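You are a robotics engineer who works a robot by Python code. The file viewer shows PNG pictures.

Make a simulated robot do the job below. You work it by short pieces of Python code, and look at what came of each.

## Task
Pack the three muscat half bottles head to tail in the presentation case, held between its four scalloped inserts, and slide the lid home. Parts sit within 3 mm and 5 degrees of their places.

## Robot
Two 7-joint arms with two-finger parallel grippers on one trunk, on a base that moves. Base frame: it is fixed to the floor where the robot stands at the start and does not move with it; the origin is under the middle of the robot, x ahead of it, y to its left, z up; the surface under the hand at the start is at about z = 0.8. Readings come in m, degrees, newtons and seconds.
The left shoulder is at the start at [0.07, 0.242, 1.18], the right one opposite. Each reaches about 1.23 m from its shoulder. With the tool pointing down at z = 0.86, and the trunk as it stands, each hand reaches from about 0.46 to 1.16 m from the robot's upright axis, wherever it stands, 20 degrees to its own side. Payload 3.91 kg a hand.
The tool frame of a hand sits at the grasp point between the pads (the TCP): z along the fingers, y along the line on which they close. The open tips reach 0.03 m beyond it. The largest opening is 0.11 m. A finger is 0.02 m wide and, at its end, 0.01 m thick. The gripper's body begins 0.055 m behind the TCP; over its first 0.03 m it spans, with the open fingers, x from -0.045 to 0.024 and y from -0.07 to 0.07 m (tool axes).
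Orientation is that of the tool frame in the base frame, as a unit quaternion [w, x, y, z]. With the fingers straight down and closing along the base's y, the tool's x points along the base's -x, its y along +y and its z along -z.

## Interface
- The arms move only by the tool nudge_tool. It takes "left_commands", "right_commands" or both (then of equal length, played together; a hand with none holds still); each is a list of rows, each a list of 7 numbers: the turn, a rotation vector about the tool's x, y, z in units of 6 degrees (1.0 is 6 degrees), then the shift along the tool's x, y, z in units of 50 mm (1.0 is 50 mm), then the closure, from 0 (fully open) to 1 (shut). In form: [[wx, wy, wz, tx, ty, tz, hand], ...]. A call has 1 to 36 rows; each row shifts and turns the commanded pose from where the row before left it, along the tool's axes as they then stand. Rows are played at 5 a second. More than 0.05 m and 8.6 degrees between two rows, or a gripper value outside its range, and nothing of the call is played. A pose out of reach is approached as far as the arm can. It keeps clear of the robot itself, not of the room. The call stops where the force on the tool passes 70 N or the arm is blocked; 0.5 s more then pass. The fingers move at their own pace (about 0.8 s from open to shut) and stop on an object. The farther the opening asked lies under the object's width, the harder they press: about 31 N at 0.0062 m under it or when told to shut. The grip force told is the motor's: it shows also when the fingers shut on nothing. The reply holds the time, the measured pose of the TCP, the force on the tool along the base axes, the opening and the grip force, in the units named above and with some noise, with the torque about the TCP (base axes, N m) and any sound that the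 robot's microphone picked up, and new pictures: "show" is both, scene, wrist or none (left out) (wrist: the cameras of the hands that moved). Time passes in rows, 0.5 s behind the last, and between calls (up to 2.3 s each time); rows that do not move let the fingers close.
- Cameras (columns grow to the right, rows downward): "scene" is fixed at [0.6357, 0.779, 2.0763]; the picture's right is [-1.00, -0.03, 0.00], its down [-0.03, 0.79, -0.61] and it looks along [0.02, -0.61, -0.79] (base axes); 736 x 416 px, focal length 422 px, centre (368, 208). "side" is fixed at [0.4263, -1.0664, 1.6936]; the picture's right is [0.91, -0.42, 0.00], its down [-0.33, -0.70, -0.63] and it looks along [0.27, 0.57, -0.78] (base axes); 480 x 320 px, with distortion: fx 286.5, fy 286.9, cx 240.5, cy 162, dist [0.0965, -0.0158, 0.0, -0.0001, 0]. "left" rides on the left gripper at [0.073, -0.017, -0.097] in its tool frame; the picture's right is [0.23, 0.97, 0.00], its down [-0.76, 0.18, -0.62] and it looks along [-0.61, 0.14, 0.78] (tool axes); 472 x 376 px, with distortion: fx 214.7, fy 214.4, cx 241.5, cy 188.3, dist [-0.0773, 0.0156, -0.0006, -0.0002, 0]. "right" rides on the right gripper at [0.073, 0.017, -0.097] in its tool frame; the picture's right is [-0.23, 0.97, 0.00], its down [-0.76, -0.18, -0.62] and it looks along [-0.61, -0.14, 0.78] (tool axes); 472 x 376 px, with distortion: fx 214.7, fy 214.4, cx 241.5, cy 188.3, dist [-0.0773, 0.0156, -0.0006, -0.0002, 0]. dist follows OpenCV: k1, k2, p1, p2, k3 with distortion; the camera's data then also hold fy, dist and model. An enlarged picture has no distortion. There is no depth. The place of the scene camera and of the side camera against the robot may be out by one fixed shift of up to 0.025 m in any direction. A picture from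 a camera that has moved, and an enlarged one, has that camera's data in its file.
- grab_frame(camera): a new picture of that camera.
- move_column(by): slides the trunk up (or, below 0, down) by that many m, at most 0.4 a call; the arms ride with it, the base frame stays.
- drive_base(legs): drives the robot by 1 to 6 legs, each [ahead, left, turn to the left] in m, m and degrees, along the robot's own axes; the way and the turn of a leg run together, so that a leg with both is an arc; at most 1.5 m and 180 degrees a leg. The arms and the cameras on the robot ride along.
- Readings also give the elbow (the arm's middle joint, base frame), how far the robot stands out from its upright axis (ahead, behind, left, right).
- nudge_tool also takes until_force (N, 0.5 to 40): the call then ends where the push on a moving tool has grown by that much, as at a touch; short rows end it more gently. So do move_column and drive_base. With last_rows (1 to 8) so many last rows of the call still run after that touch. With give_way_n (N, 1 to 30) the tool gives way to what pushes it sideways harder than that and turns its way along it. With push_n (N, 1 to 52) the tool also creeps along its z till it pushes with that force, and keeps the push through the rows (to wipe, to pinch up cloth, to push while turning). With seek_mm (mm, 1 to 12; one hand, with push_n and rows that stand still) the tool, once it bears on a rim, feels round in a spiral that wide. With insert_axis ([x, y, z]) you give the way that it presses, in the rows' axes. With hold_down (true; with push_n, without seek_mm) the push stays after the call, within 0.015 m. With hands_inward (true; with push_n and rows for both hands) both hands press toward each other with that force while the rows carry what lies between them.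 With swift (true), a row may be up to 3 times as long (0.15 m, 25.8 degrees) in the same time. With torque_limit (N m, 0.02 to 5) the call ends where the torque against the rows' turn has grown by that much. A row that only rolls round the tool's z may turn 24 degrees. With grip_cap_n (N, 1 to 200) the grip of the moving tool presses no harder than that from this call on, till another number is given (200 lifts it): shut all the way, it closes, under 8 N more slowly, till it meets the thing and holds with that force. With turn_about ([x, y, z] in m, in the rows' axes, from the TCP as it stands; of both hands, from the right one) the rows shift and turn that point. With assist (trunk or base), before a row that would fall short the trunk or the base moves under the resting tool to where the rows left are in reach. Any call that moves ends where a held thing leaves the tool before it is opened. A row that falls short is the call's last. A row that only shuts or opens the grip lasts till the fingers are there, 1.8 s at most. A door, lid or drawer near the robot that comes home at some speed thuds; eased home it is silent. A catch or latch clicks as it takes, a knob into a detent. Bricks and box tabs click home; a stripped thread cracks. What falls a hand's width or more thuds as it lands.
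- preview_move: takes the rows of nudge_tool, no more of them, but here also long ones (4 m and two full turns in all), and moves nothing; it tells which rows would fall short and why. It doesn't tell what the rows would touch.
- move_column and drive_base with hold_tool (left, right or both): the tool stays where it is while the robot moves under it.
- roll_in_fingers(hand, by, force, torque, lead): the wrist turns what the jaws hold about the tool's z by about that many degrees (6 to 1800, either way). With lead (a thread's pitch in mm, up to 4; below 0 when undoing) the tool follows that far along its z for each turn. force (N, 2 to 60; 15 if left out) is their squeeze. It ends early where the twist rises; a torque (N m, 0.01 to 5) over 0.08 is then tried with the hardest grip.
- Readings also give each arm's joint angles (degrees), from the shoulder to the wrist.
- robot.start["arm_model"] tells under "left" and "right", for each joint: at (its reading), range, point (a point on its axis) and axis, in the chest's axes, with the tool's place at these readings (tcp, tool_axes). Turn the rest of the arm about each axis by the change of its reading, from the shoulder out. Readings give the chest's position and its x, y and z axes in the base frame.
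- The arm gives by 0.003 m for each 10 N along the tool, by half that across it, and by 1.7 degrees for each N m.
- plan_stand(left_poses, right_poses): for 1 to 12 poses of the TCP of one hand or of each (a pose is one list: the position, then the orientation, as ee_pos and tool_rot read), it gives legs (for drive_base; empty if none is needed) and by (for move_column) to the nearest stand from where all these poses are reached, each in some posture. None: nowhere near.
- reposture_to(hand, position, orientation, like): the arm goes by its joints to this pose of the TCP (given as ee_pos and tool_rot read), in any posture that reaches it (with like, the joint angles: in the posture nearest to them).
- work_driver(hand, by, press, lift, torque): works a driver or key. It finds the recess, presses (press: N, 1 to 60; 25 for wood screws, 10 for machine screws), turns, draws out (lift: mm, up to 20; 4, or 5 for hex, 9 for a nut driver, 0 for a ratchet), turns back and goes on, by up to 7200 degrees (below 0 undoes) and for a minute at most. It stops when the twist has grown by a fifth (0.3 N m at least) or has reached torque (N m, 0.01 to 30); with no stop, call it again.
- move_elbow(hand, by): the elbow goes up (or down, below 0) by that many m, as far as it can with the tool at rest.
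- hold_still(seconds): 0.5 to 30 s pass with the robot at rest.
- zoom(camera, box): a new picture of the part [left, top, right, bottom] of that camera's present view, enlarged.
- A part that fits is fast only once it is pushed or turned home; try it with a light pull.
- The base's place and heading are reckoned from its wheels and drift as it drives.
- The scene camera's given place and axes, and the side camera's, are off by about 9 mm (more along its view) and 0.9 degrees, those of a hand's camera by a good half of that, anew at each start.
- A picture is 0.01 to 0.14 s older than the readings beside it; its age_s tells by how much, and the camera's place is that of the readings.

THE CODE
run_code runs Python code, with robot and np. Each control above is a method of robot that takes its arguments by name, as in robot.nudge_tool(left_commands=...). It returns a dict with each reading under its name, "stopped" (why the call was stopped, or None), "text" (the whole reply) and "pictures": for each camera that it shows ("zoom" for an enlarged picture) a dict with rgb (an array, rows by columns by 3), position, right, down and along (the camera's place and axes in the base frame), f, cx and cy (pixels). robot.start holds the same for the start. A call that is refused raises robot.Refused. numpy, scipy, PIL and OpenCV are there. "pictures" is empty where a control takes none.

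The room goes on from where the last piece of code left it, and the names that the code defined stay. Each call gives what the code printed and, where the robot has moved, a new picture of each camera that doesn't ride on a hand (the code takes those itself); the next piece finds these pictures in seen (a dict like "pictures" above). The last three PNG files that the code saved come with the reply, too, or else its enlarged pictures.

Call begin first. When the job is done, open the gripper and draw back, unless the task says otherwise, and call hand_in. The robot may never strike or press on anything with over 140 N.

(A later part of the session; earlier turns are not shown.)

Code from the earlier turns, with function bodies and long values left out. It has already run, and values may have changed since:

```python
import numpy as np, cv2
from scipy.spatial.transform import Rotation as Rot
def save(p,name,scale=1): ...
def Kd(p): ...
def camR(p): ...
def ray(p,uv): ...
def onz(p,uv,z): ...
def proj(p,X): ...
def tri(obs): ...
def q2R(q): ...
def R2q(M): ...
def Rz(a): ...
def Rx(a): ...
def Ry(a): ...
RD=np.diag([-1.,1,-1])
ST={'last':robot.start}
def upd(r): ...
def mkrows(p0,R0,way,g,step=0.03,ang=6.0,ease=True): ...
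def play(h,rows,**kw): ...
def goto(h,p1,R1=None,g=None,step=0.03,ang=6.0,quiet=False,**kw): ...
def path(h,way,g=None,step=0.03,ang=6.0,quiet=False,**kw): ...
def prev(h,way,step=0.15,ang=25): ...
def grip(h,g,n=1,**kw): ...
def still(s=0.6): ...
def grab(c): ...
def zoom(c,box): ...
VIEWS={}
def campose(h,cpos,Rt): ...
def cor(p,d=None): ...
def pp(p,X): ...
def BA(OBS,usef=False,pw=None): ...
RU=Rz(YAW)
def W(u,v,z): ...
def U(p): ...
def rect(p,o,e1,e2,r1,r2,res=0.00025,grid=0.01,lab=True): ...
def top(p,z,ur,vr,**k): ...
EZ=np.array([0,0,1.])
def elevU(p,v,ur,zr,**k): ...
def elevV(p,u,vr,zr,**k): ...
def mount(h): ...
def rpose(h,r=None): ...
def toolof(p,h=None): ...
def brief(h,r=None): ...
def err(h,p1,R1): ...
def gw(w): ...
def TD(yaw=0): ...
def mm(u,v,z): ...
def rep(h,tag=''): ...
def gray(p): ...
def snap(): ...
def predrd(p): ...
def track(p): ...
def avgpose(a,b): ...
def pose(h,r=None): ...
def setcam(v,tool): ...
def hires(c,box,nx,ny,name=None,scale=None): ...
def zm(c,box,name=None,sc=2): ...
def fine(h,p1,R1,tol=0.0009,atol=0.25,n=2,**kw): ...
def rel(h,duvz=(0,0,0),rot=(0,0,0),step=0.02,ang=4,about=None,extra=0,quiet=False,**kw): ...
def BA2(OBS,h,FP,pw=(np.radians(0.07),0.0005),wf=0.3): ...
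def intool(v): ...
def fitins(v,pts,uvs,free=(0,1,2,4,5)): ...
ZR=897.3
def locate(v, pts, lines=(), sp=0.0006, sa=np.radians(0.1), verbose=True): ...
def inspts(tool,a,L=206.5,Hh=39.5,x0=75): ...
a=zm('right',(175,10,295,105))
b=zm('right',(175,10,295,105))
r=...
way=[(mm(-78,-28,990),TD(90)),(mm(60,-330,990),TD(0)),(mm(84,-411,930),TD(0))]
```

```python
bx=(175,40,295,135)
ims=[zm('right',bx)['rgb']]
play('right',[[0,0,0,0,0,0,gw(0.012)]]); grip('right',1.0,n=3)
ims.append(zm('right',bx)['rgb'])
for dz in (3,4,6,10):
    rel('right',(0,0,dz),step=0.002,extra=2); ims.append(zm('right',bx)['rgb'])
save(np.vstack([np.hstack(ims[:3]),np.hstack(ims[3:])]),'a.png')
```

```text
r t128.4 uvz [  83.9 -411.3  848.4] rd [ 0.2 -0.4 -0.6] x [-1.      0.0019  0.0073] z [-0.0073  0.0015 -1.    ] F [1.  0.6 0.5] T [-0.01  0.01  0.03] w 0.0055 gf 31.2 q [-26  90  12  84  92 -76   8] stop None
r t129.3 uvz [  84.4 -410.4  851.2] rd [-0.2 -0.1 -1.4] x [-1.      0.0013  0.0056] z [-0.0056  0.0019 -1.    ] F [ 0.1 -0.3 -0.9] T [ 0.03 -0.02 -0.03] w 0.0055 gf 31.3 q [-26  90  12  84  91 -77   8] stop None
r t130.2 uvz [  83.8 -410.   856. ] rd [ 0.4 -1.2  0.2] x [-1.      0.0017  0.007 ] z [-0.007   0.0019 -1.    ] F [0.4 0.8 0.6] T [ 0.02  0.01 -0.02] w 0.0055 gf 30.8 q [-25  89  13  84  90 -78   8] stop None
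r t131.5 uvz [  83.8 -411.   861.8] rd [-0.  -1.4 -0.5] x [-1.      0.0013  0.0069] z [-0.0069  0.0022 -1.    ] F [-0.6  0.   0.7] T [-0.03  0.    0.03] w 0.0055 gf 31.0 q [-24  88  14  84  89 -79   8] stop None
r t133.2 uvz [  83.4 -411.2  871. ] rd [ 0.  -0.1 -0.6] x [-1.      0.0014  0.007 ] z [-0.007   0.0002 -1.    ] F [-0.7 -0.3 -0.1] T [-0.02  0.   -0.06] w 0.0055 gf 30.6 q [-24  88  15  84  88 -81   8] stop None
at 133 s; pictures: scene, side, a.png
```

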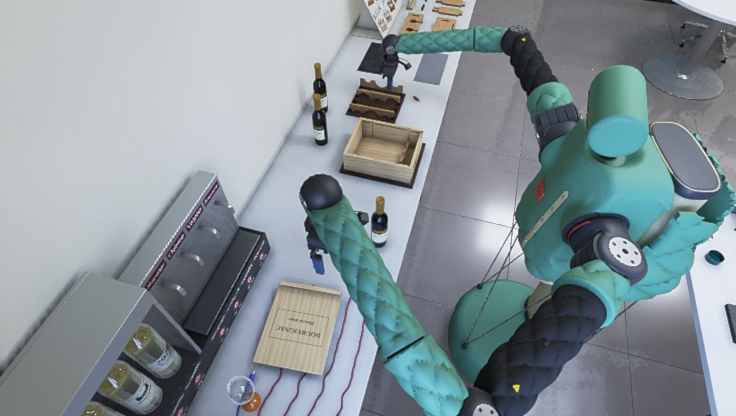

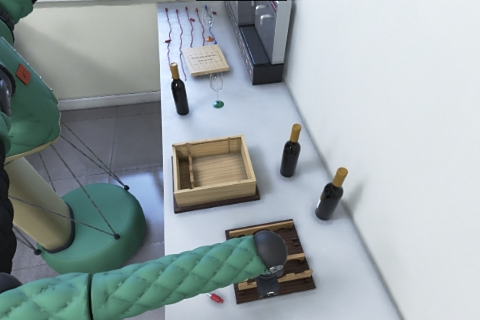

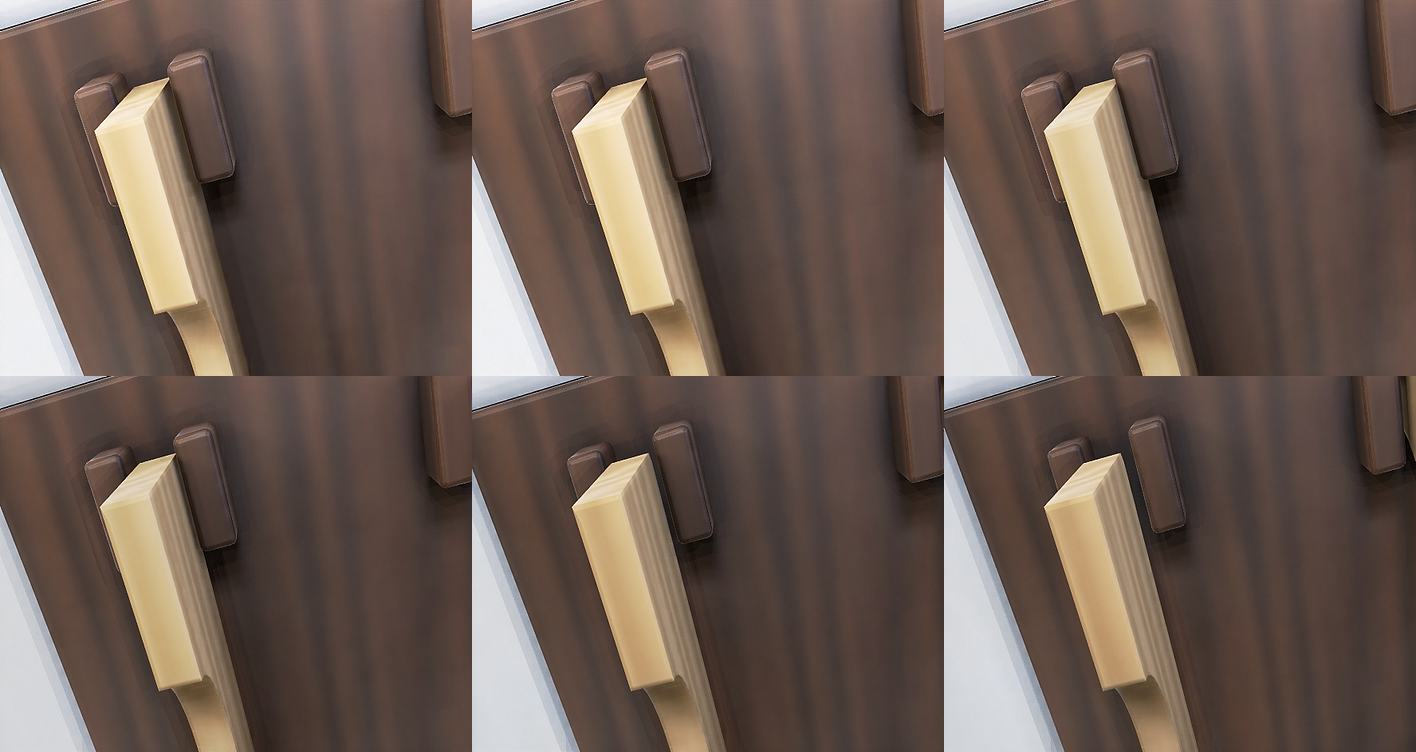

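```python
rel('right',(0,0,110),step=0.02)
a=zm('right',bx)['rgb']
way=[(mm(50,-300,990),TD(10)),(mm(78.3,-39.8,985),TD(90))]
prev('right',way); path('right',way,step=0.025,ang=5)
fine('right',mm(78.3,-39.8,950),TD(90))
v=hires('right',(150,0,330,225),2,3,'g4')
save(np.hstack([ims[-1],a,zm('right',bx)['rgb']]),'a.png')
```

```text
r t135.8 uvz [  84.1 -411.4  980.3] rd [ 0.2 -0.7 -0.2] x [-1.      0.0012  0.0058] z [-0.0058  0.0016 -1.    ] F [ 0.8  0.5 -0.7] T [-0.    0.01 -0.02] w 0.0055 gf 31.5 q [-20  85  25  86  85 -95   8] stop None
5 rows: every row is in reach
r t141.4 uvz [ 77.6 -38.8 985. ] rd [-0.3 -0.7 -1.2] x [ 0.0002 -1.      0.0003] z [ 0.0022 -0.0003 -1.    ] F [ 1.   0.9 -0.3] T [-0.02  0.01 -0.01] w 0.0055 gf 31.1 q [-40 113  29 110 102 -71 -44] stop None
  fine: err 0.64 mm 0.13 deg
r t142.5 uvz [ 78.9 -39.6 950.2] rd [ 0.5  0.2 -0.2] x [-0.0006 -1.      0.0011] z [ 0.0018 -0.0011 -1.    ] F [-0.  -1.1  0.6] T [-0.01 -0.    0.02] w 0.0055 gf 31.4 q [-43 113  29 110 100 -68 -43] stop None
at 142 s; pictures: scene, side, g4.png, a.png
```

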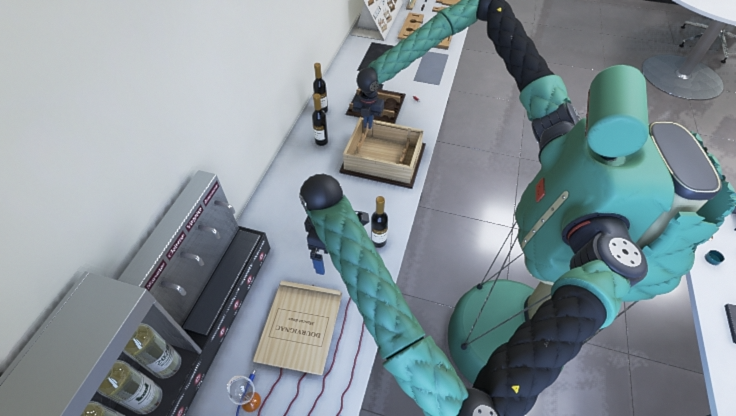

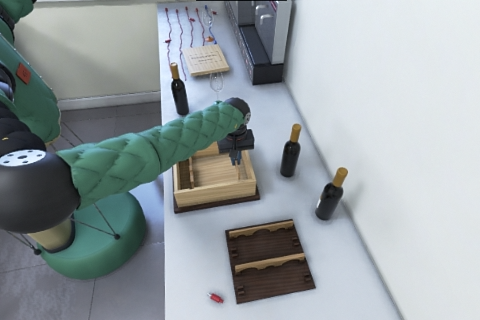

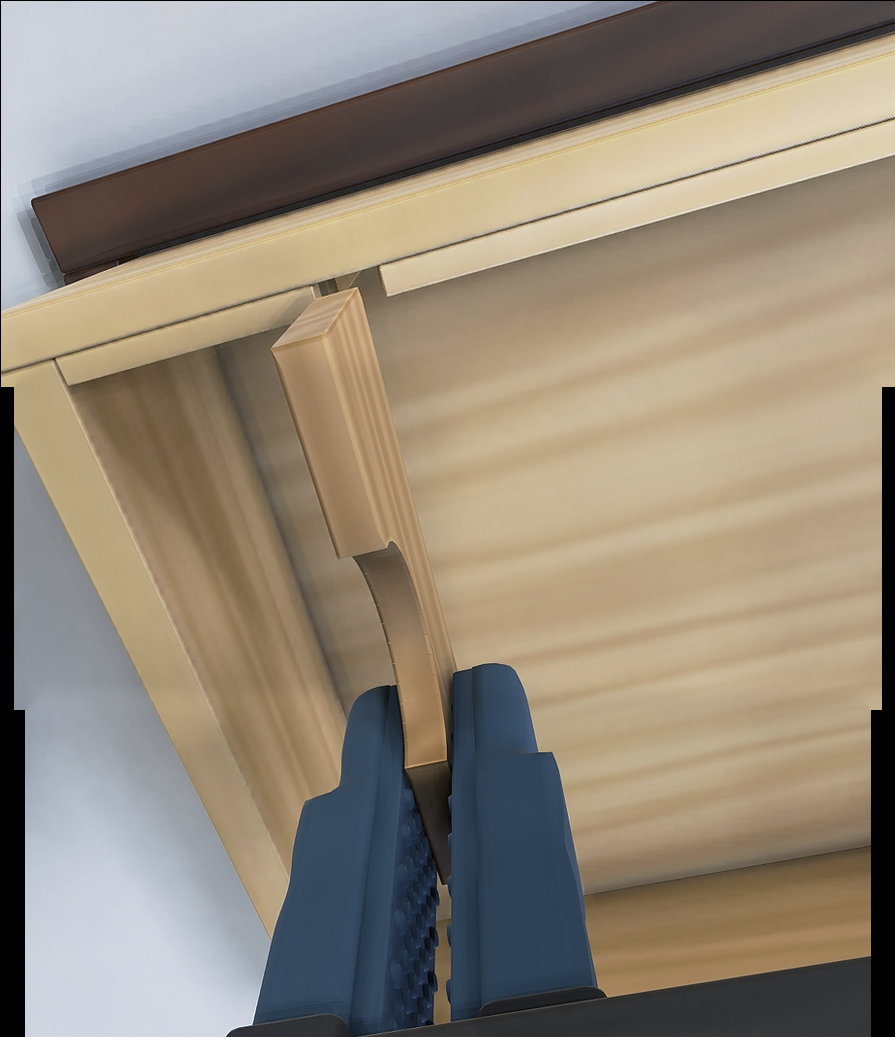

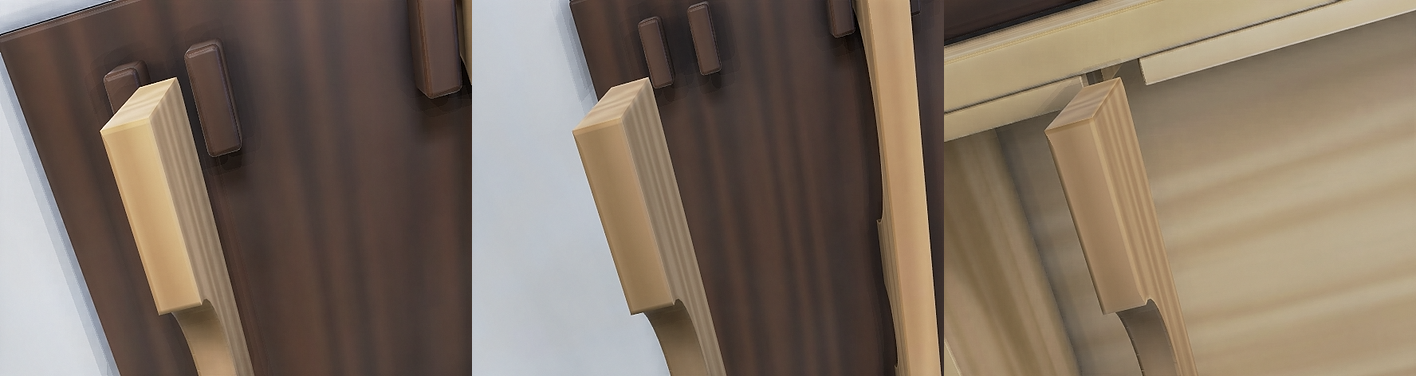

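```python
P1=[(63,-3,0),(63,3,0),(40.5,-3,0),(40.5,3,0),(10.8,-3,0),(10.8,3,0),(63,3,38),(63,-3,38)]
aI=fitins(VIEWS['g4'],P1,[(272,350),(326,335),(338,558),(386,545),(405,768),(446,761),(358,287),(318,298)])
q=locate(VIEWS['g4'],[((73.2,-100.3,ZR),(388,296)),((73.2,-104.2,ZR),(381,266)),((83.2,-104.2,ZR),(313,286)),((124.7,-100.3,ZR),(68,385)),((124.7,-104.2,ZR),(55,360))],
  [((-100,-104.2,ZR),(0,-104.2,ZR),(894,119)),((-100,-100.3,ZR),(0,-100.3,ZR),(894,155)),((135,-100,ZR),(135,0,ZR),(268,932)),((135,-100,ZR),(135,0,ZR),(14,423)),((0,100.3,806.5),(100,100.3,806.5),(870,847)),((0,100.3,806.5),(100,100.3,806.5),(585,895))])
inspts(q['tool'],aI,x0=63)
```

```text
t mm [-0.18 -0.07  3.6 ] rot [ 0.   -0.32  0.24] res [-0.6 -1.1  0.9 -1.3  0.   1.2  1.1  2.7 -1.  -0.5  0.5 -2.   0.6  0.1 -1.8  1. ]
shift uvz [-0.03 -1.11 -0.21] rot [-0.05 -0.02  0.06] res [ 0.   0.7 -0.4  0.   1.  -0.8 -1.3  1.8 -0.9 -0.4  0.1 -0.1  0.4  1.5 -1.1  0.7]
   +x top [  78.67 -103.54  946.2 ]
   +x bot [  78.75 -103.4   906.7 ]
   -x top [ 79.47 102.96 946.93]
   -x bot [ 79.55 103.1  907.43]
at 142 s; pictures: none, as the robot has not moved
```

```python
rel('right',(-0.6,0,-6),rot=(0,0,0.2),step=0.002,until_force=3,extra=2)
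a=zm('right',bx)
r=rel('right',(0,0,-7),step=0.001,until_force=3,extra=2)
b=zm('right',bx)
save(np.hstack([a['rgb'],b['rgb']]),'a.png',1.5)
p=zoom('scene',(340,135,380,165)); save(p,'b.png',1.2)
```

```text
r t144.0 uvz [ 77.1 -38.7 944.2] rd [ 1.1 -0.8 -0.8] x [-0.0008 -1.      0.0003] z [ 0.0023 -0.0003 -1.    ] F [-0.   0.2  0.3] T [ 0.02 -0.01  0.02] w 0.0055 gf 31.1 q [-44 113  29 110 100 -68 -43] stop None
r t146.2 uvz [ 76.9 -39.9 937.3] rd [-0.4 -1.3 -1.4] x [-0.0017 -1.      0.0006] z [ 0.0029 -0.0006 -1.    ] F [ 0.7 -0.2  1. ] T [0.01 0.   0.01] w 0.0055 gf 31.2 q [-44 113  29 110 100 -67 -43] stop None
at 146 s; pictures: scene, side, a.png, b.png
```

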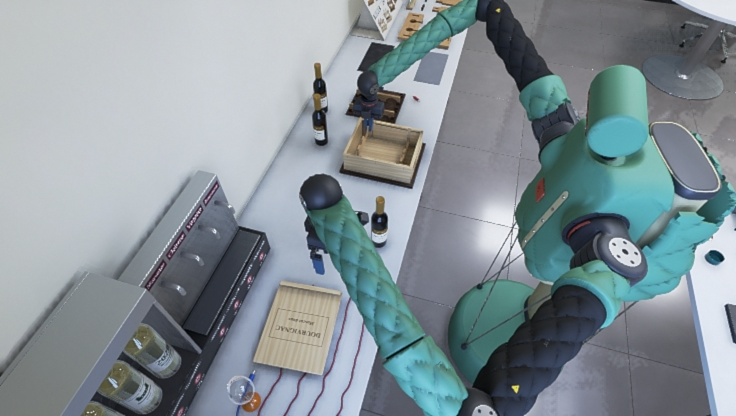

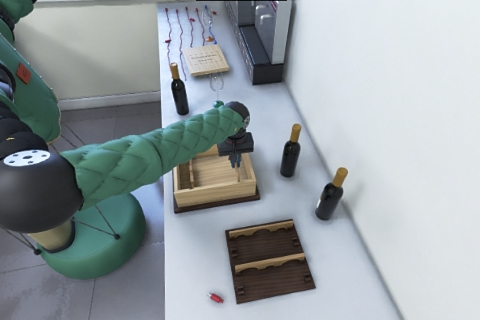

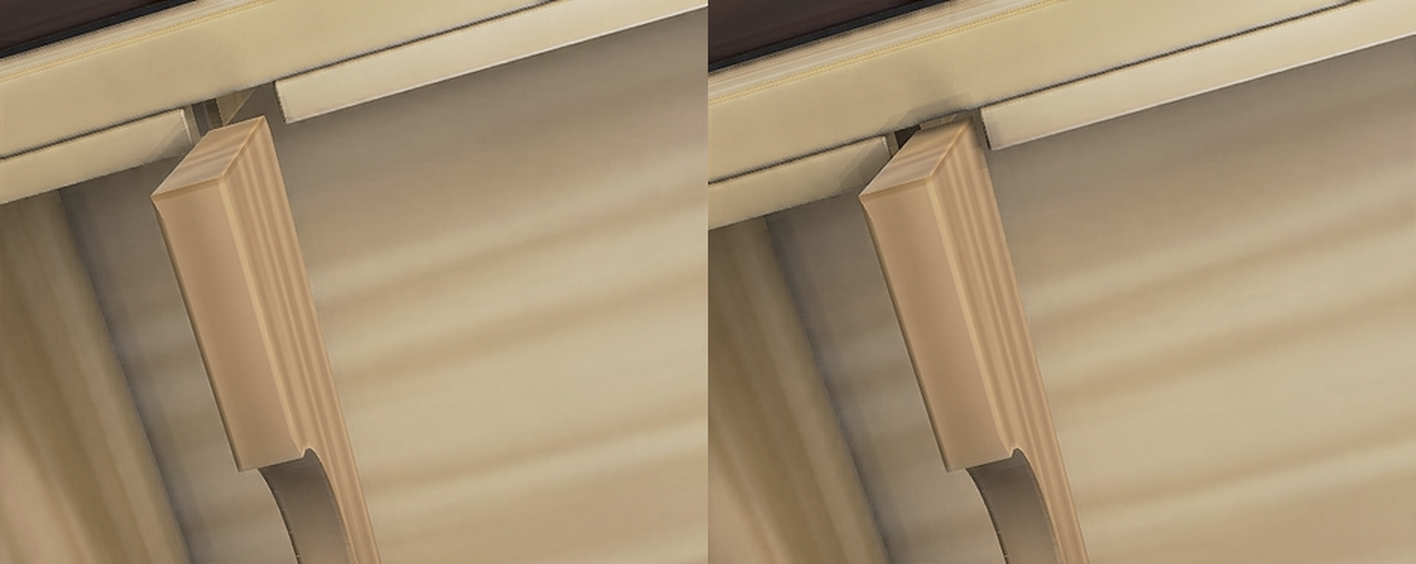

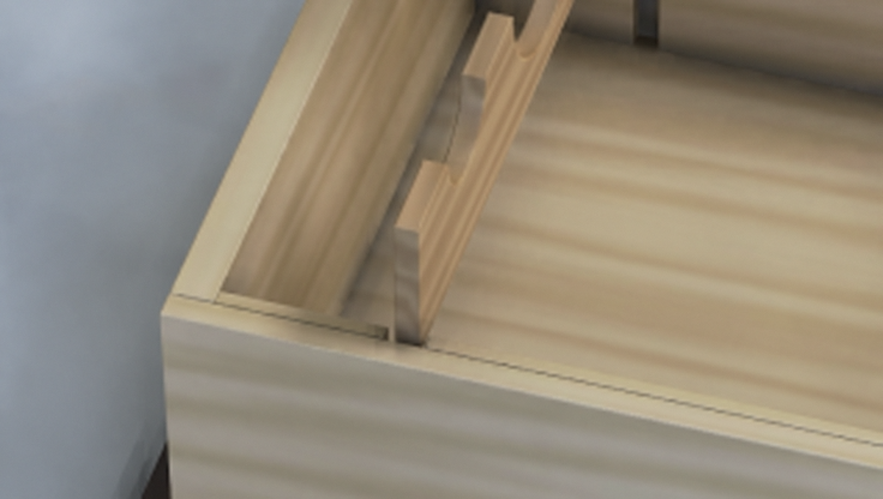

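```python
r=rel('right',(0.4,0,-16),step=0.0015,until_force=4,extra=2)
if not r['stopped']:
    r=rel('right',(0,0,-35),step=0.003,until_force=4,extra=2)
if not r['stopped']:
    r=rel('right',(0,0,-30),step=0.003,until_force=4,extra=2)
if not r['stopped']:
    r=rel('right',(0,0,-12),step=0.001,until_force=4,extra=2)
v=hires('right',(150,0,330,225),2,3,'g5')
```

```text
r t149.2 uvz [ 77.2 -40.  921.5] rd [-0.2 -0.6 -1.1] x [ 0.     -1.     -0.0002] z [ 0.0042  0.0002 -1.    ] F [ 1.2  0.4 -0.8] T [-0.01 -0.05 -0.02] w 0.0055 gf 30.8 q [-46 114  28 110  99 -66 -43] stop None
r t152.4 uvz [ 77.4 -40.3 885.1] rd [ 0.6 -1.4 -0.5] x [ 0.0006 -1.      0.0017] z [ 0.0027 -0.0017 -1.    ] F [ 1.9 -0.3 -0.5] T [ 0.03 -0.   -0.02] w 0.0055 gf 30.9 q [-49 115  28 110  98 -62 -42] stop None
r t155.2 uvz [ 77.4 -39.8 855.1] rd [ 0.4 -0.9 -0.6] x [-0.001 -1.    -0.001] z [ 0.0018  0.001  -1.    ] F [-0.7  0.2  0.2] T [-0.03  0.04 -0.02] w 0.0055 gf 30.9 q [-52 116  27 109  97 -59 -42] stop None
STOPPED: stopped in row 9 (right hand): the force on the tool changed by as much as was asked; the commanded pose now lies on the row's line, as far along as the tool got
r t157.6 uvz [ 77.7 -39.6 851.3] rd [-0.4 -0.8 -0. ] x [-0.0014 -1.      0.005 ] z [ 0.0032 -0.005  -1.    ] F [-0.6 -0.7  0.7] T [-0.06 -0.01  0.03] w 0.0055 gf 30.7 q [-54 115  28 109  96 -59 -41] stop stopped in row 9 (right hand): the force on the tool changed by as much as was asked; the commanded pose now lies on the row's line, as far along as the tool got
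at 158 s; pictures: scene, side, g5.png
```

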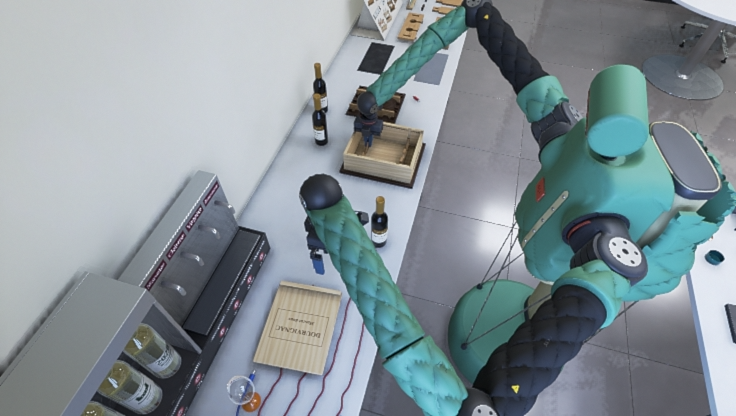

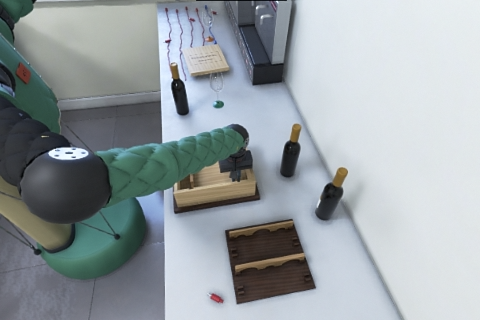

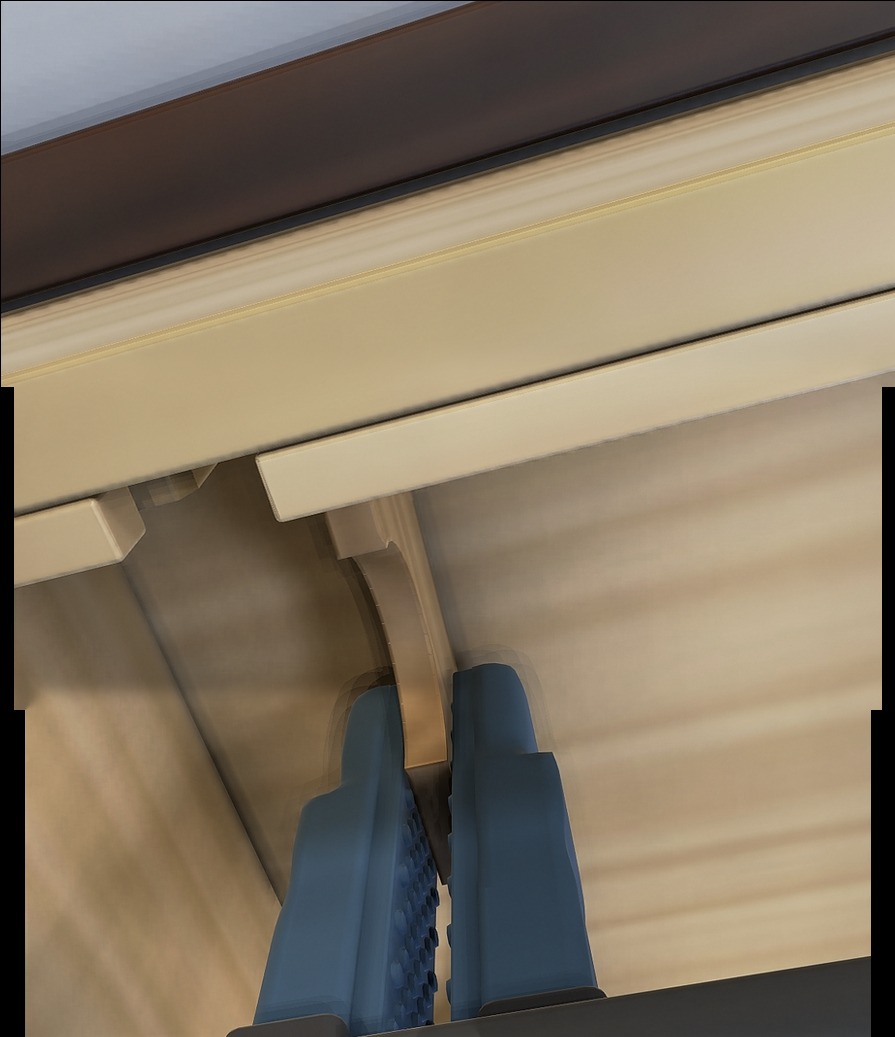

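```python
grip('right',gw(0.024),n=2)
rel('right',(0,0,40),step=0.01)
rel('right',(0,0,100),step=0.03)
Rv=RU@Ry(8)@RD
goto('right',campose('right',mm(-100,0,1200),Rv),Rv,g=0.0); still()
v=hires('right',(130,0,350,215),3,3,'c5')
```

```text
r t158.3 uvz [ 76.2 -39.6 850.8] rd [-0.1 -0.2 -0.9] x [ 0.0007 -1.      0.0047] z [ 0.0026 -0.0047 -1.    ] F [ 0.9 -1.1 -0.4] T [ 0.   -0.01  0.03] w 0.0246 gf 0.0 q [-53 115  28 109  96 -59 -41] stop None
r t159.8 uvz [ 77.5 -39.8 889.8] rd [ 0.2 -0.6 -0.7] x [-0.001  -1.      0.0035] z [ 0.002  -0.0035 -1.    ] F [-0.   0.1  0.1] T [0.01 0.   0.02] w 0.0246 gf 0.1 q [-49 114  28 110  97 -63 -42] stop None
r t161.2 uvz [ 77.1 -38.7 990.6] rd [-0.6 -1.2 -0.3] x [-0.0009 -1.      0.0034] z [ 0.0016 -0.0034 -1.    ] F [ 0.1 -0.4  1. ] T [ 0.01 -0.02  0.  ] w 0.0246 gf 0.1 q [-40 113  30 111 102 -72 -43] stop None
r t165.1 uvz [ -41.5  -18.9 1094. ] rd [ 0.1 -0.4 -0.6] x [-0.9901 -0.0073  0.1404] z [-0.1405  0.0033 -0.9901] F [-0.   0.4 -0.3] T [0.   0.   0.01] w 0.1098 gf 0.0 q [-20 110  22 122 113 -86  51] stop None
at 166 s; pictures: scene, side, c5.png
```

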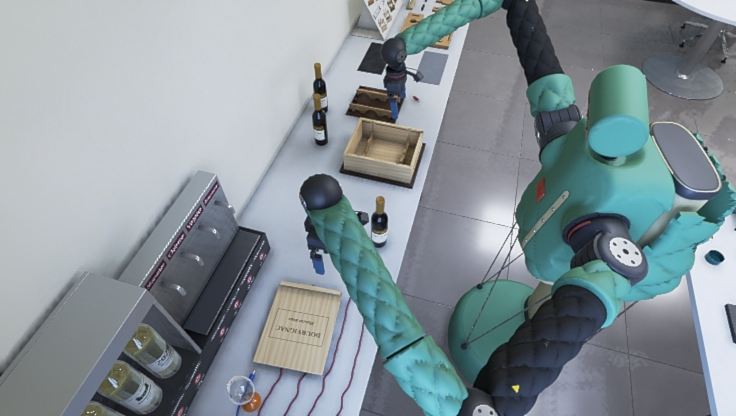

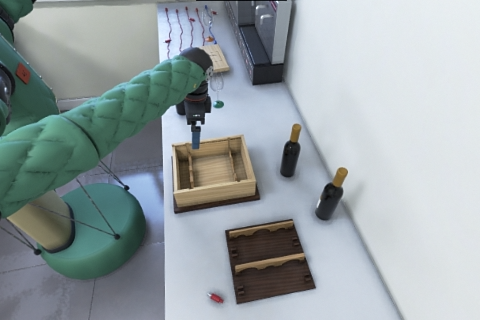

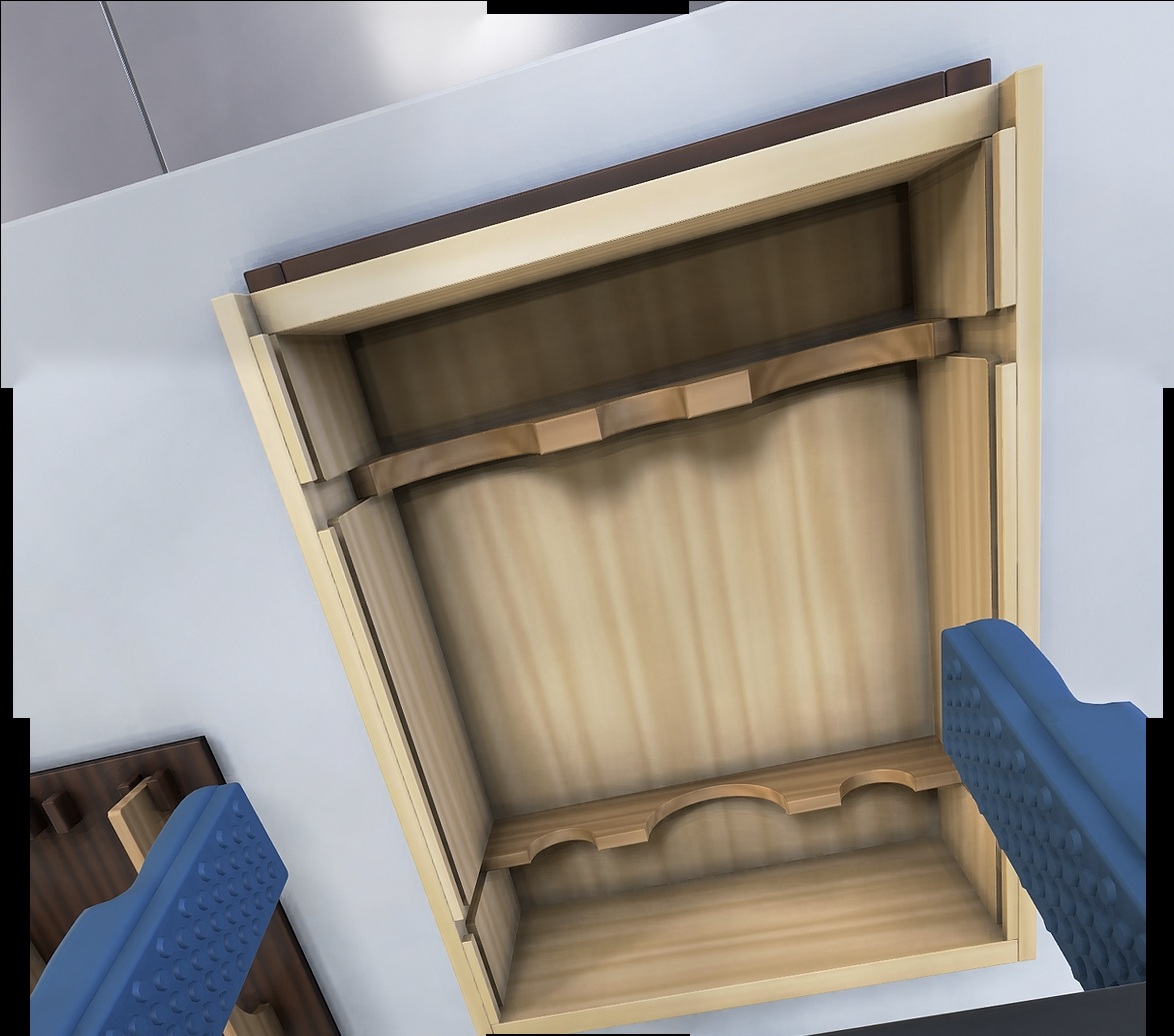

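```python
Rv=RU@Rz(-10)@Ry(-42)@RD
tp=campose('right',mm(-20,0,1060),Rv); print(U(tp))
prev('right',[(tp,Rv)])
goto('right',tp,Rv); still()
v=hires('right',(100,20,370,225),3,3,'b1')
```

```text
[ 0.0944 -0.0374  1.0368]
3 rows: every row is in reach
r t168.2 uvz [  96.6  -37.6 1035.2] rd [ 0.5 -0.7 -1.1] x [-0.7316  0.1298 -0.6692] z [ 0.658  -0.1221 -0.7431] F [0.5 0.  1.2] T [-0.05 -0.02 -0.05] w 0.1098 gf 0.1 q [-28 108  19 125  54 -61  84] stop None
at 169 s; pictures: scene, side, b1.png
```

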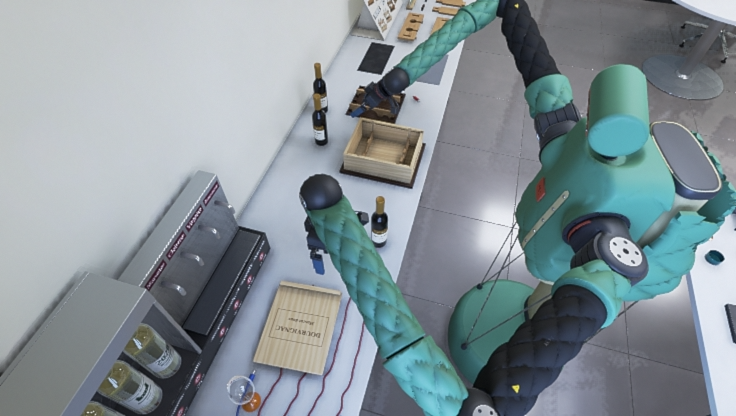

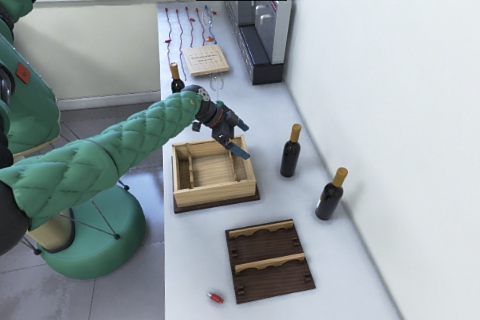

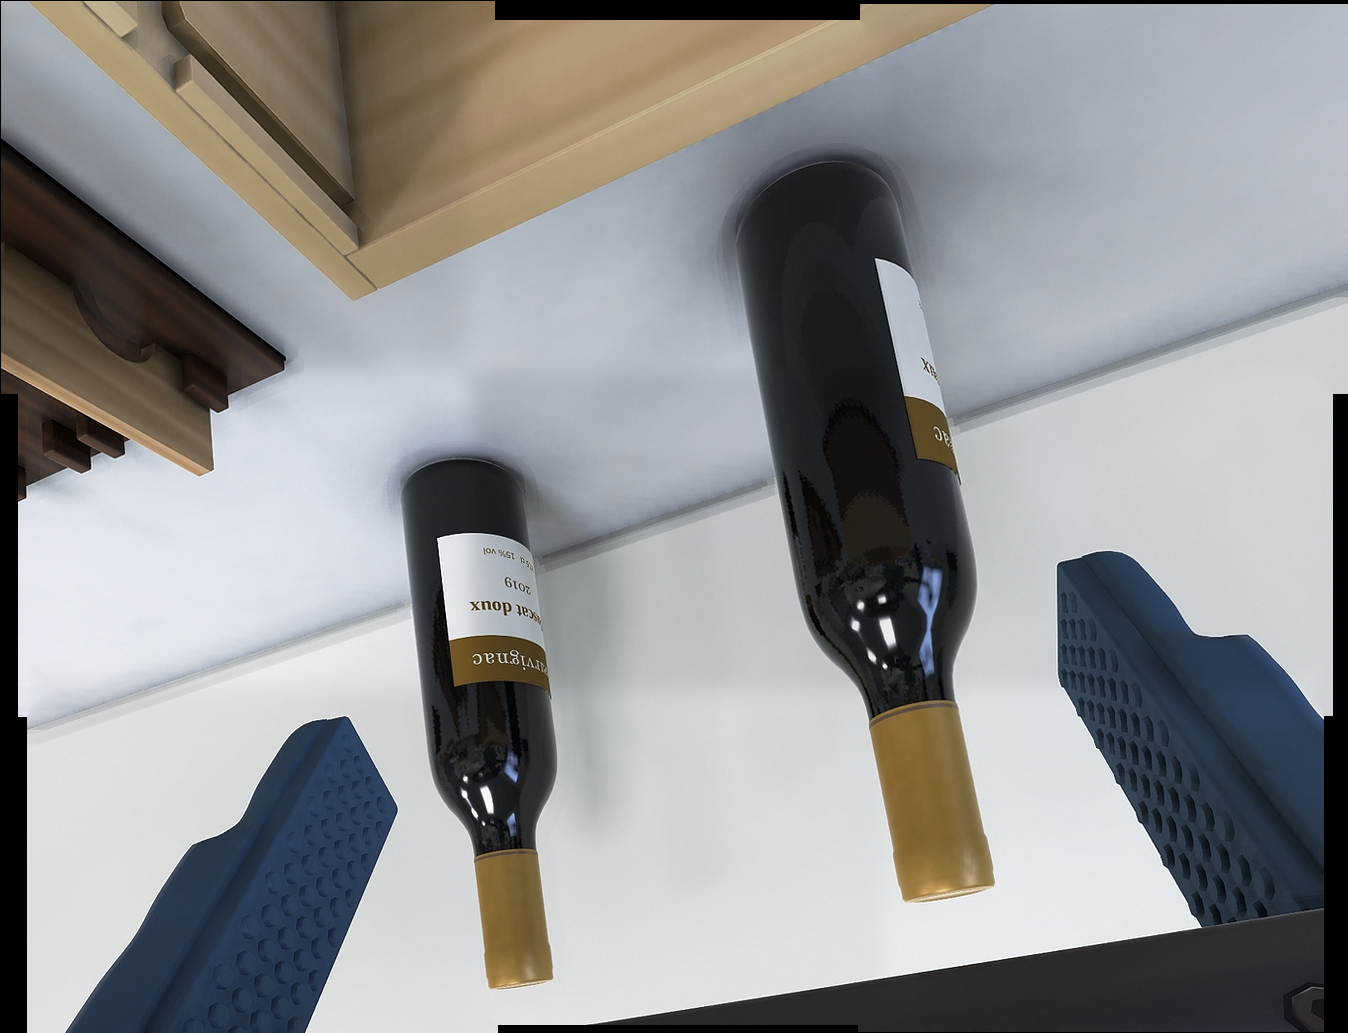

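```python
Rv=RU@Rz(55)@Ry(-40)@RD
tp=campose('right',mm(100,-390,1085),Rv); print(U(tp))
way=[(mm(80,-150,1100),RU@Rz(10)@Ry(-40)@RD),(tp,Rv)]
prev('right',way)
path('right',way); still()
v=hires('right',(130,20,370,225),3,3,'b2')
```

```text
[ 0.1818 -0.3029  1.0576]
3 rows: every row is in reach
r t172.5 uvz [ 182.9 -303.9 1057. ] rd [ 0.3 -0.8  0.1] x [-0.4397 -0.6291 -0.641 ] z [ 0.3676  0.5251 -0.7676] F [-0.5  0.6 -0.9] T [0.   0.03 0.  ] w 0.1098 gf 0.0 q [-12  96   8  82 129 -61 -57] stop None
at 173 s; pictures: scene, side, b2.png
```

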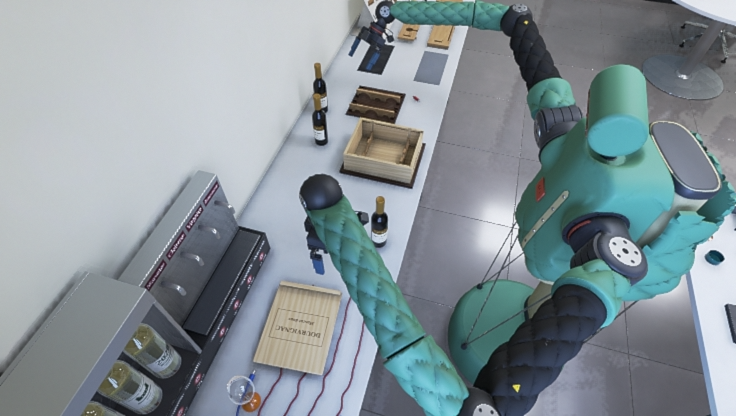

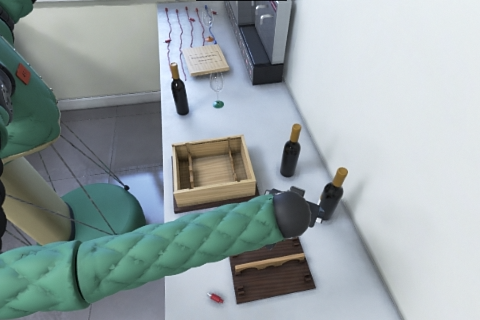

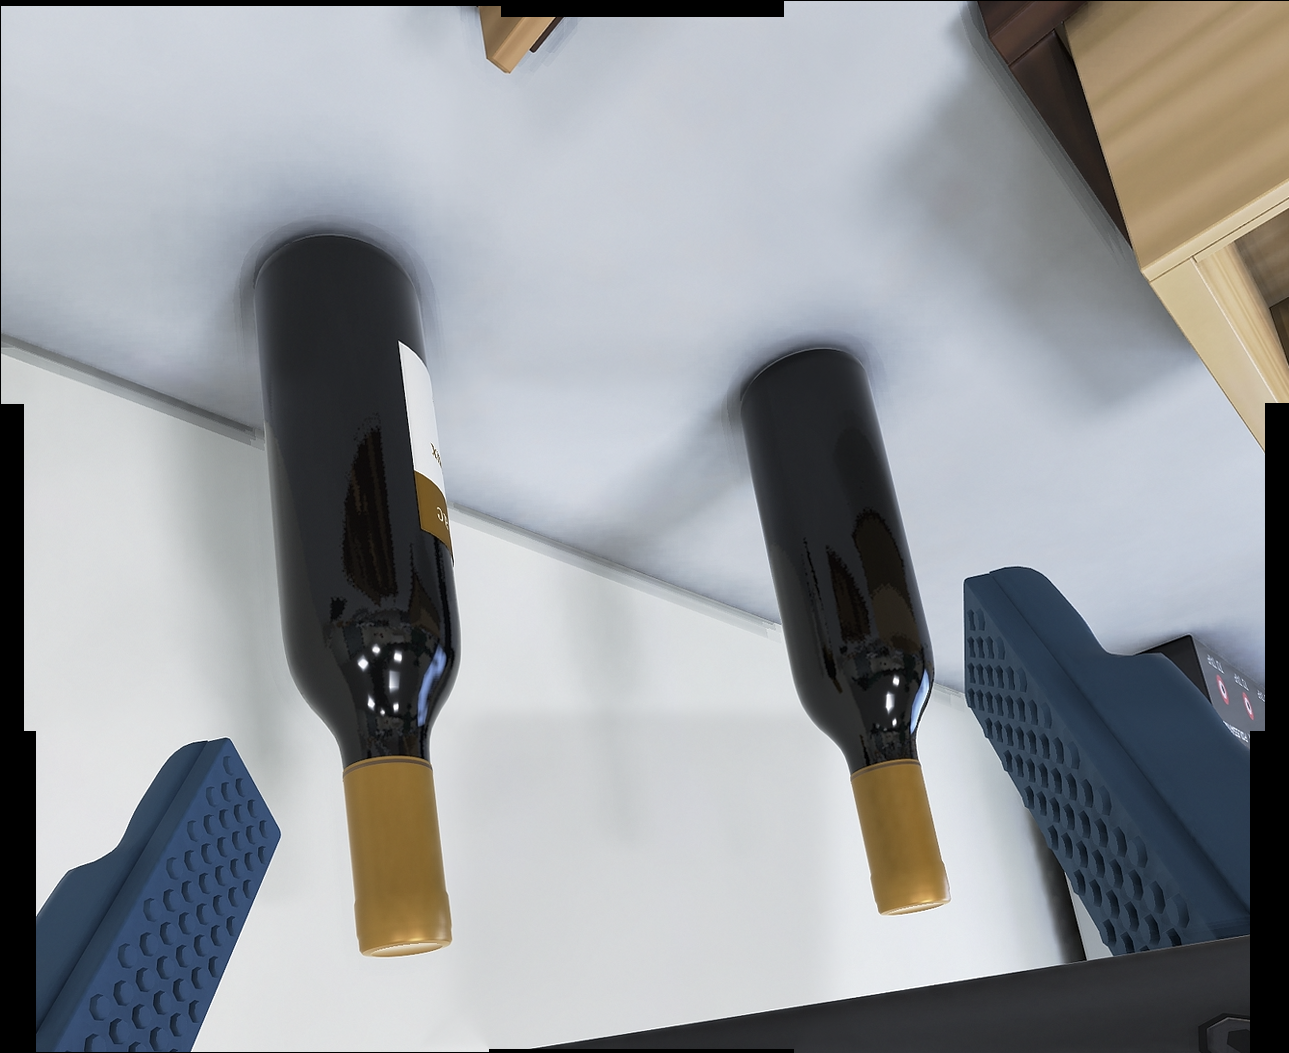

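```python
b1,b2=cor(VIEWS['b1']),cor(VIEWS['b2'])
T2=tri([(b1,(949,893)),(b2,(914,907))]); T3=tri([(b1,(521,984)),(b2,(407,948))])
print((U(T2[0])*1e3).round(1),T2[1],(U(T3[0])*1e3).round(1),T3[1])
ims=[]
for T,vn in ((T2,'b1'),(T2,'b2'),(T3,'b1'),(T3,'b2')):
    c=T[0].copy(); c[2]=0; dv=c-np.array(VIEWS[vn]['position']); dv[2]=0; dv/=np.linalg.norm(dv); e1=np.cross(dv,EZ)
    ims.append(rect(VIEWS[vn],c,e1,EZ,(-0.04,0.04),(0.77,1.06),res=0.00025))
save(np.hstack(ims),'a.png')
for uv in [(30,729),(540,566),(1347,296)]: print('wall',(U(onz(b1,uv,0.8))*1e3).round())
```

```text
[ 281.4  -23.9 1039.2] [0.0004, 0.0004] [ 350.4 -217.5 1039.1] [0.0004, 0.0004]
wall [ 432. -627.  800.]
wall [ 443. -227.  800.]
wall [444. 181. 800.]
at 173 s; pictures: a.png
```

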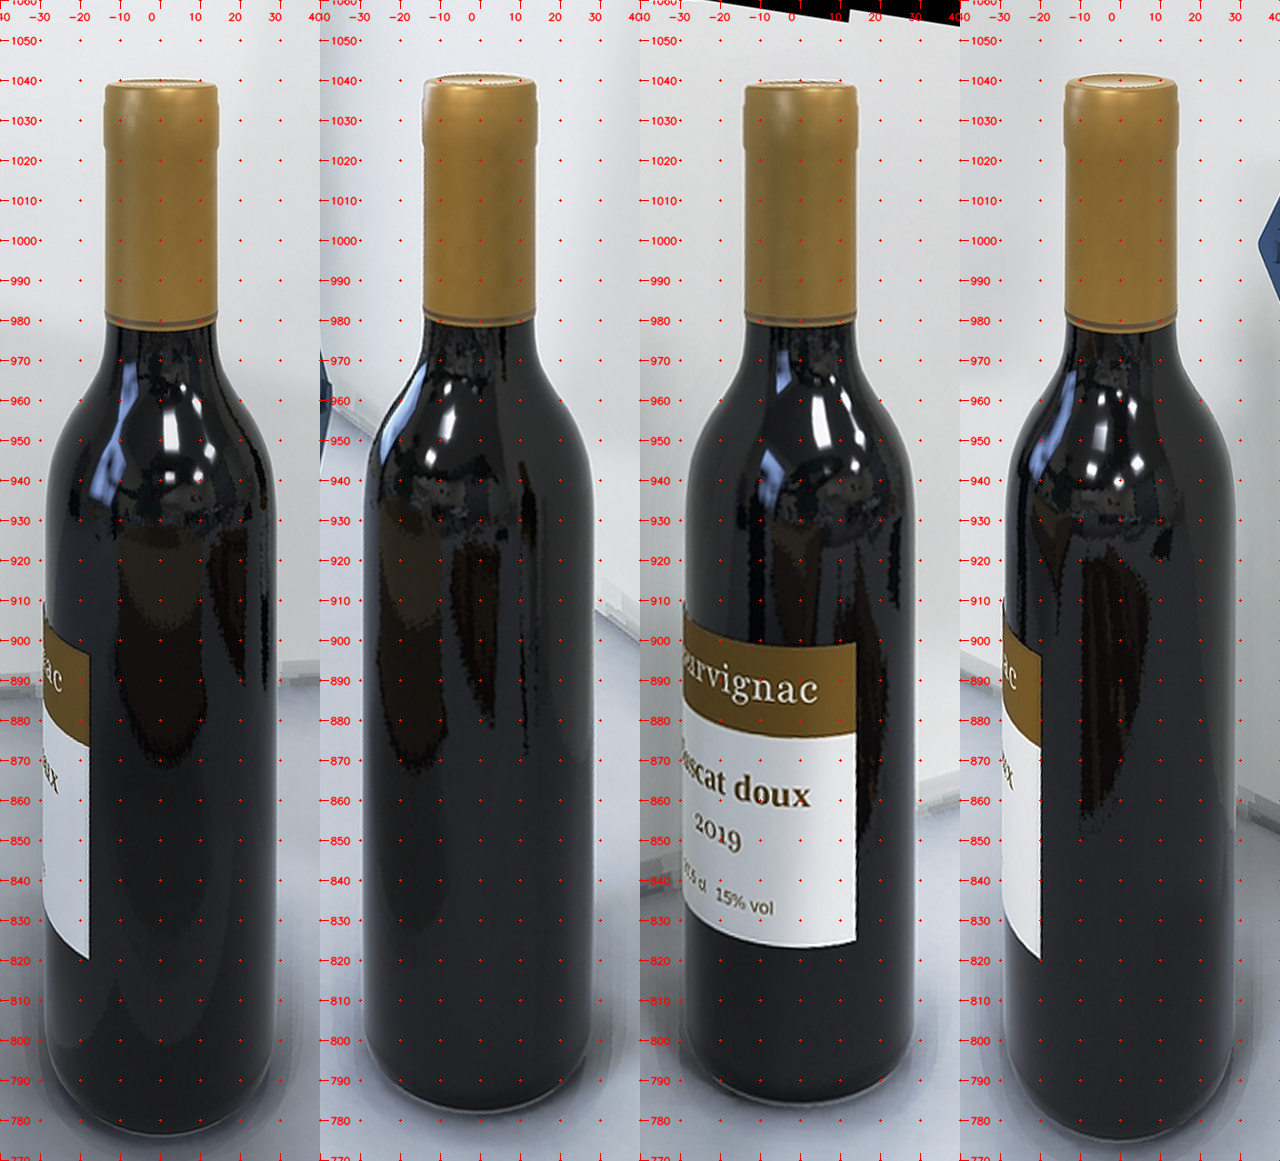

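```python
h6 = r'''
AM=robot.start['arm_model']
def chest():
    r=ST['last']; return np.array(r['chest position']),np.array(r['chest axes']).T
def fk(h,q,ch=None):
    m=AM[h]; Rr=np.eye(3); t=np.zeros(3); pts=[]; axs=[]
    for i in range(7):
        a=np.array(m['axis'][i]); a/=np.linalg.norm(a); p=np.array(m['point'][i])
        pts.append(Rr@p+t); axs.append(Rr@a)
        Ri=Rot.from_rotvec(a*np.radians(q[i]-m['at'][i])).as_matrix()
        t=Rr@(p-Ri@p)+t; Rr=Rr@Ri
    c,C=ch or chest()
    return c+C@(Rr@np.array(m['tcp'])+t), C@Rr@np.array(m['tool_axes']).T, np.array(pts)@C.T+c, np.array(axs)@C.T
def ik(h,p,Rt,q0,ch=None,it=80):
    lim=np.array(AM[h]['range']); q=np.array(q0,float)
    for k in range(it):
        a,M,pts,axs=fk(h,q,ch); e=np.concatenate([p-a,0.3*Rot.from_matrix(Rt@M.T).as_rotvec()])
        if np.linalg.norm(e)<2e-4: return q,True
        J=np.vstack([np.cross(axs,a-pts).T,0.3*axs.T]); dq=J.T@np.linalg.solve(J@J.T+1e-4*np.eye(6),e)
        at=((q<=lim[:,0]+2)&(dq<0))|((q>=lim[:,1]-2)&(dq>0))
        if at.any():
            J[:,at]=0; dq=J.T@np.linalg.solve(J@J.T+1e-4*np.eye(6),e)
        dq=np.degrees(dq); dq*=min(1,20/np.abs(dq).max()); q=np.clip(q+dq,lim[:,0]+2,lim[:,1]-2)
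    return q,False
def Rxz(x,z):
    z=RU@np.array(z,float); z/=np.linalg.norm(z); x=RU@np.array(x,float); x-=z*(x@z); x/=np.linalg.norm(x)
    return np.array([x,np.cross(z,x),z]).T
def sols(h,p,Rt,n=40,seed=0):
    rng=np.random.default_rng(seed); lim=np.array(AM[h]['range']); out=[]
    for i in range(n):
        q,ok=ik(h,p,Rt,rng.uniform(lim[:,0],lim[:,1]),it=60)
        if ok: out.append(q)
    return out
def showq(h,q,tag=''):
    a,M,pts,axs=fk(h,q); print(tag,np.round(q).astype(int),'elbow',(U(pts[3])*1e3).round(),'wrist',(U(pts[5])*1e3).round())
'''
open('helpers6.py','w').write(h6); exec(h6)
q=ST['last']['right_joint angles']; print(fk('right',q)[0],pose('right')[0])
g0=grab('right'); g0['cam']='right'; q_=intool(g0)
for uv in [(160,525),(790,403),(117,597),(862,512)]:
    print([ (onz(q_,np.array(uv)/2,z)*1e3).round(1) for z in (-0.055,-0.07)])
def sideR(a): return Rxz((0,0,1),(np.cos(np.radians(a)),np.sin(np.radians(a)),0))
B2=mm(281.4,-23.9,890);B3=mm(350.4,-217.5,890)
for nm,B,a in (('B3',B3,75),('B2',B2,95)):
    Rg=sideR(a); ss=sols('right',B-Rg[:,2]*0.023,Rg)
    for q in sorted(ss,key=lambda q:-fk('right',q)[2][3][2])[::2]: showq('right',q,nm)
r=prev('right',[(mm(200,-400,1100),TD(90))]); print(r.keys())
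```

```text
[ 0.704  -0.7927  1.0678] [ 0.7125 -0.7967  1.0576]
[array([ 16. , -63.7, -55. ]), array([ 34.8, -37.3, -70. ])]
[array([ 22.8,  55.7, -55. ]), array([ 39.5,  44.3, -70. ])]
[array([ -12.1, -102.3,  -55. ]), array([ 15.6, -63.6, -70. ])]
[array([-13.5,  78.1, -55. ]), array([ 14.6,  59.5, -70. ])]
B2 [  83   54 -119   50 -159  -89   61] elbow [-145. -247. 1118.] wrist [ 300. -236.  890.]
B2 [  54   53  -57   50  -18   89 -100] elbow [-190. -255.  992.] wrist [ 300. -236.  890.]
B2 [ 48  50 -41  50 -29  91 -95] elbow [-196. -240.  955.] wrist [ 300. -236.  890.]
B2 [ 45  47 -30  50 -36  93 -92] elbow [-199. -225.  932.] wrist [ 300. -236.  890.]
B2 [ 43  44 -20  50 -44  95 -89] elbow [-199. -206.  910.] wrist [ 300. -236.  890.]
B2 [  41   36   -2   50  119 -102   96] elbow [-194. -158.  873.] wrist [ 300. -236.  890.]
B2 [ 42  30  12  50 -74 108 -82] elbow [-184. -113.  856.] wrist [ 300. -236.  890.]
B2 [ 43  26  21  50 -83 113 -80] elbow [-174.  -80.  850.] wrist [ 300. -236.  890.]
B2 [  43   26   22   50   96 -113  100] elbow [-173.  -78.  850.] wrist [ 300. -236.  890.]
3 rows: every row is in reach
dict_keys(['stopped', 'text', 'every row is in reach', 'pictures'])
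at 173 s; pictures: scene, side
```

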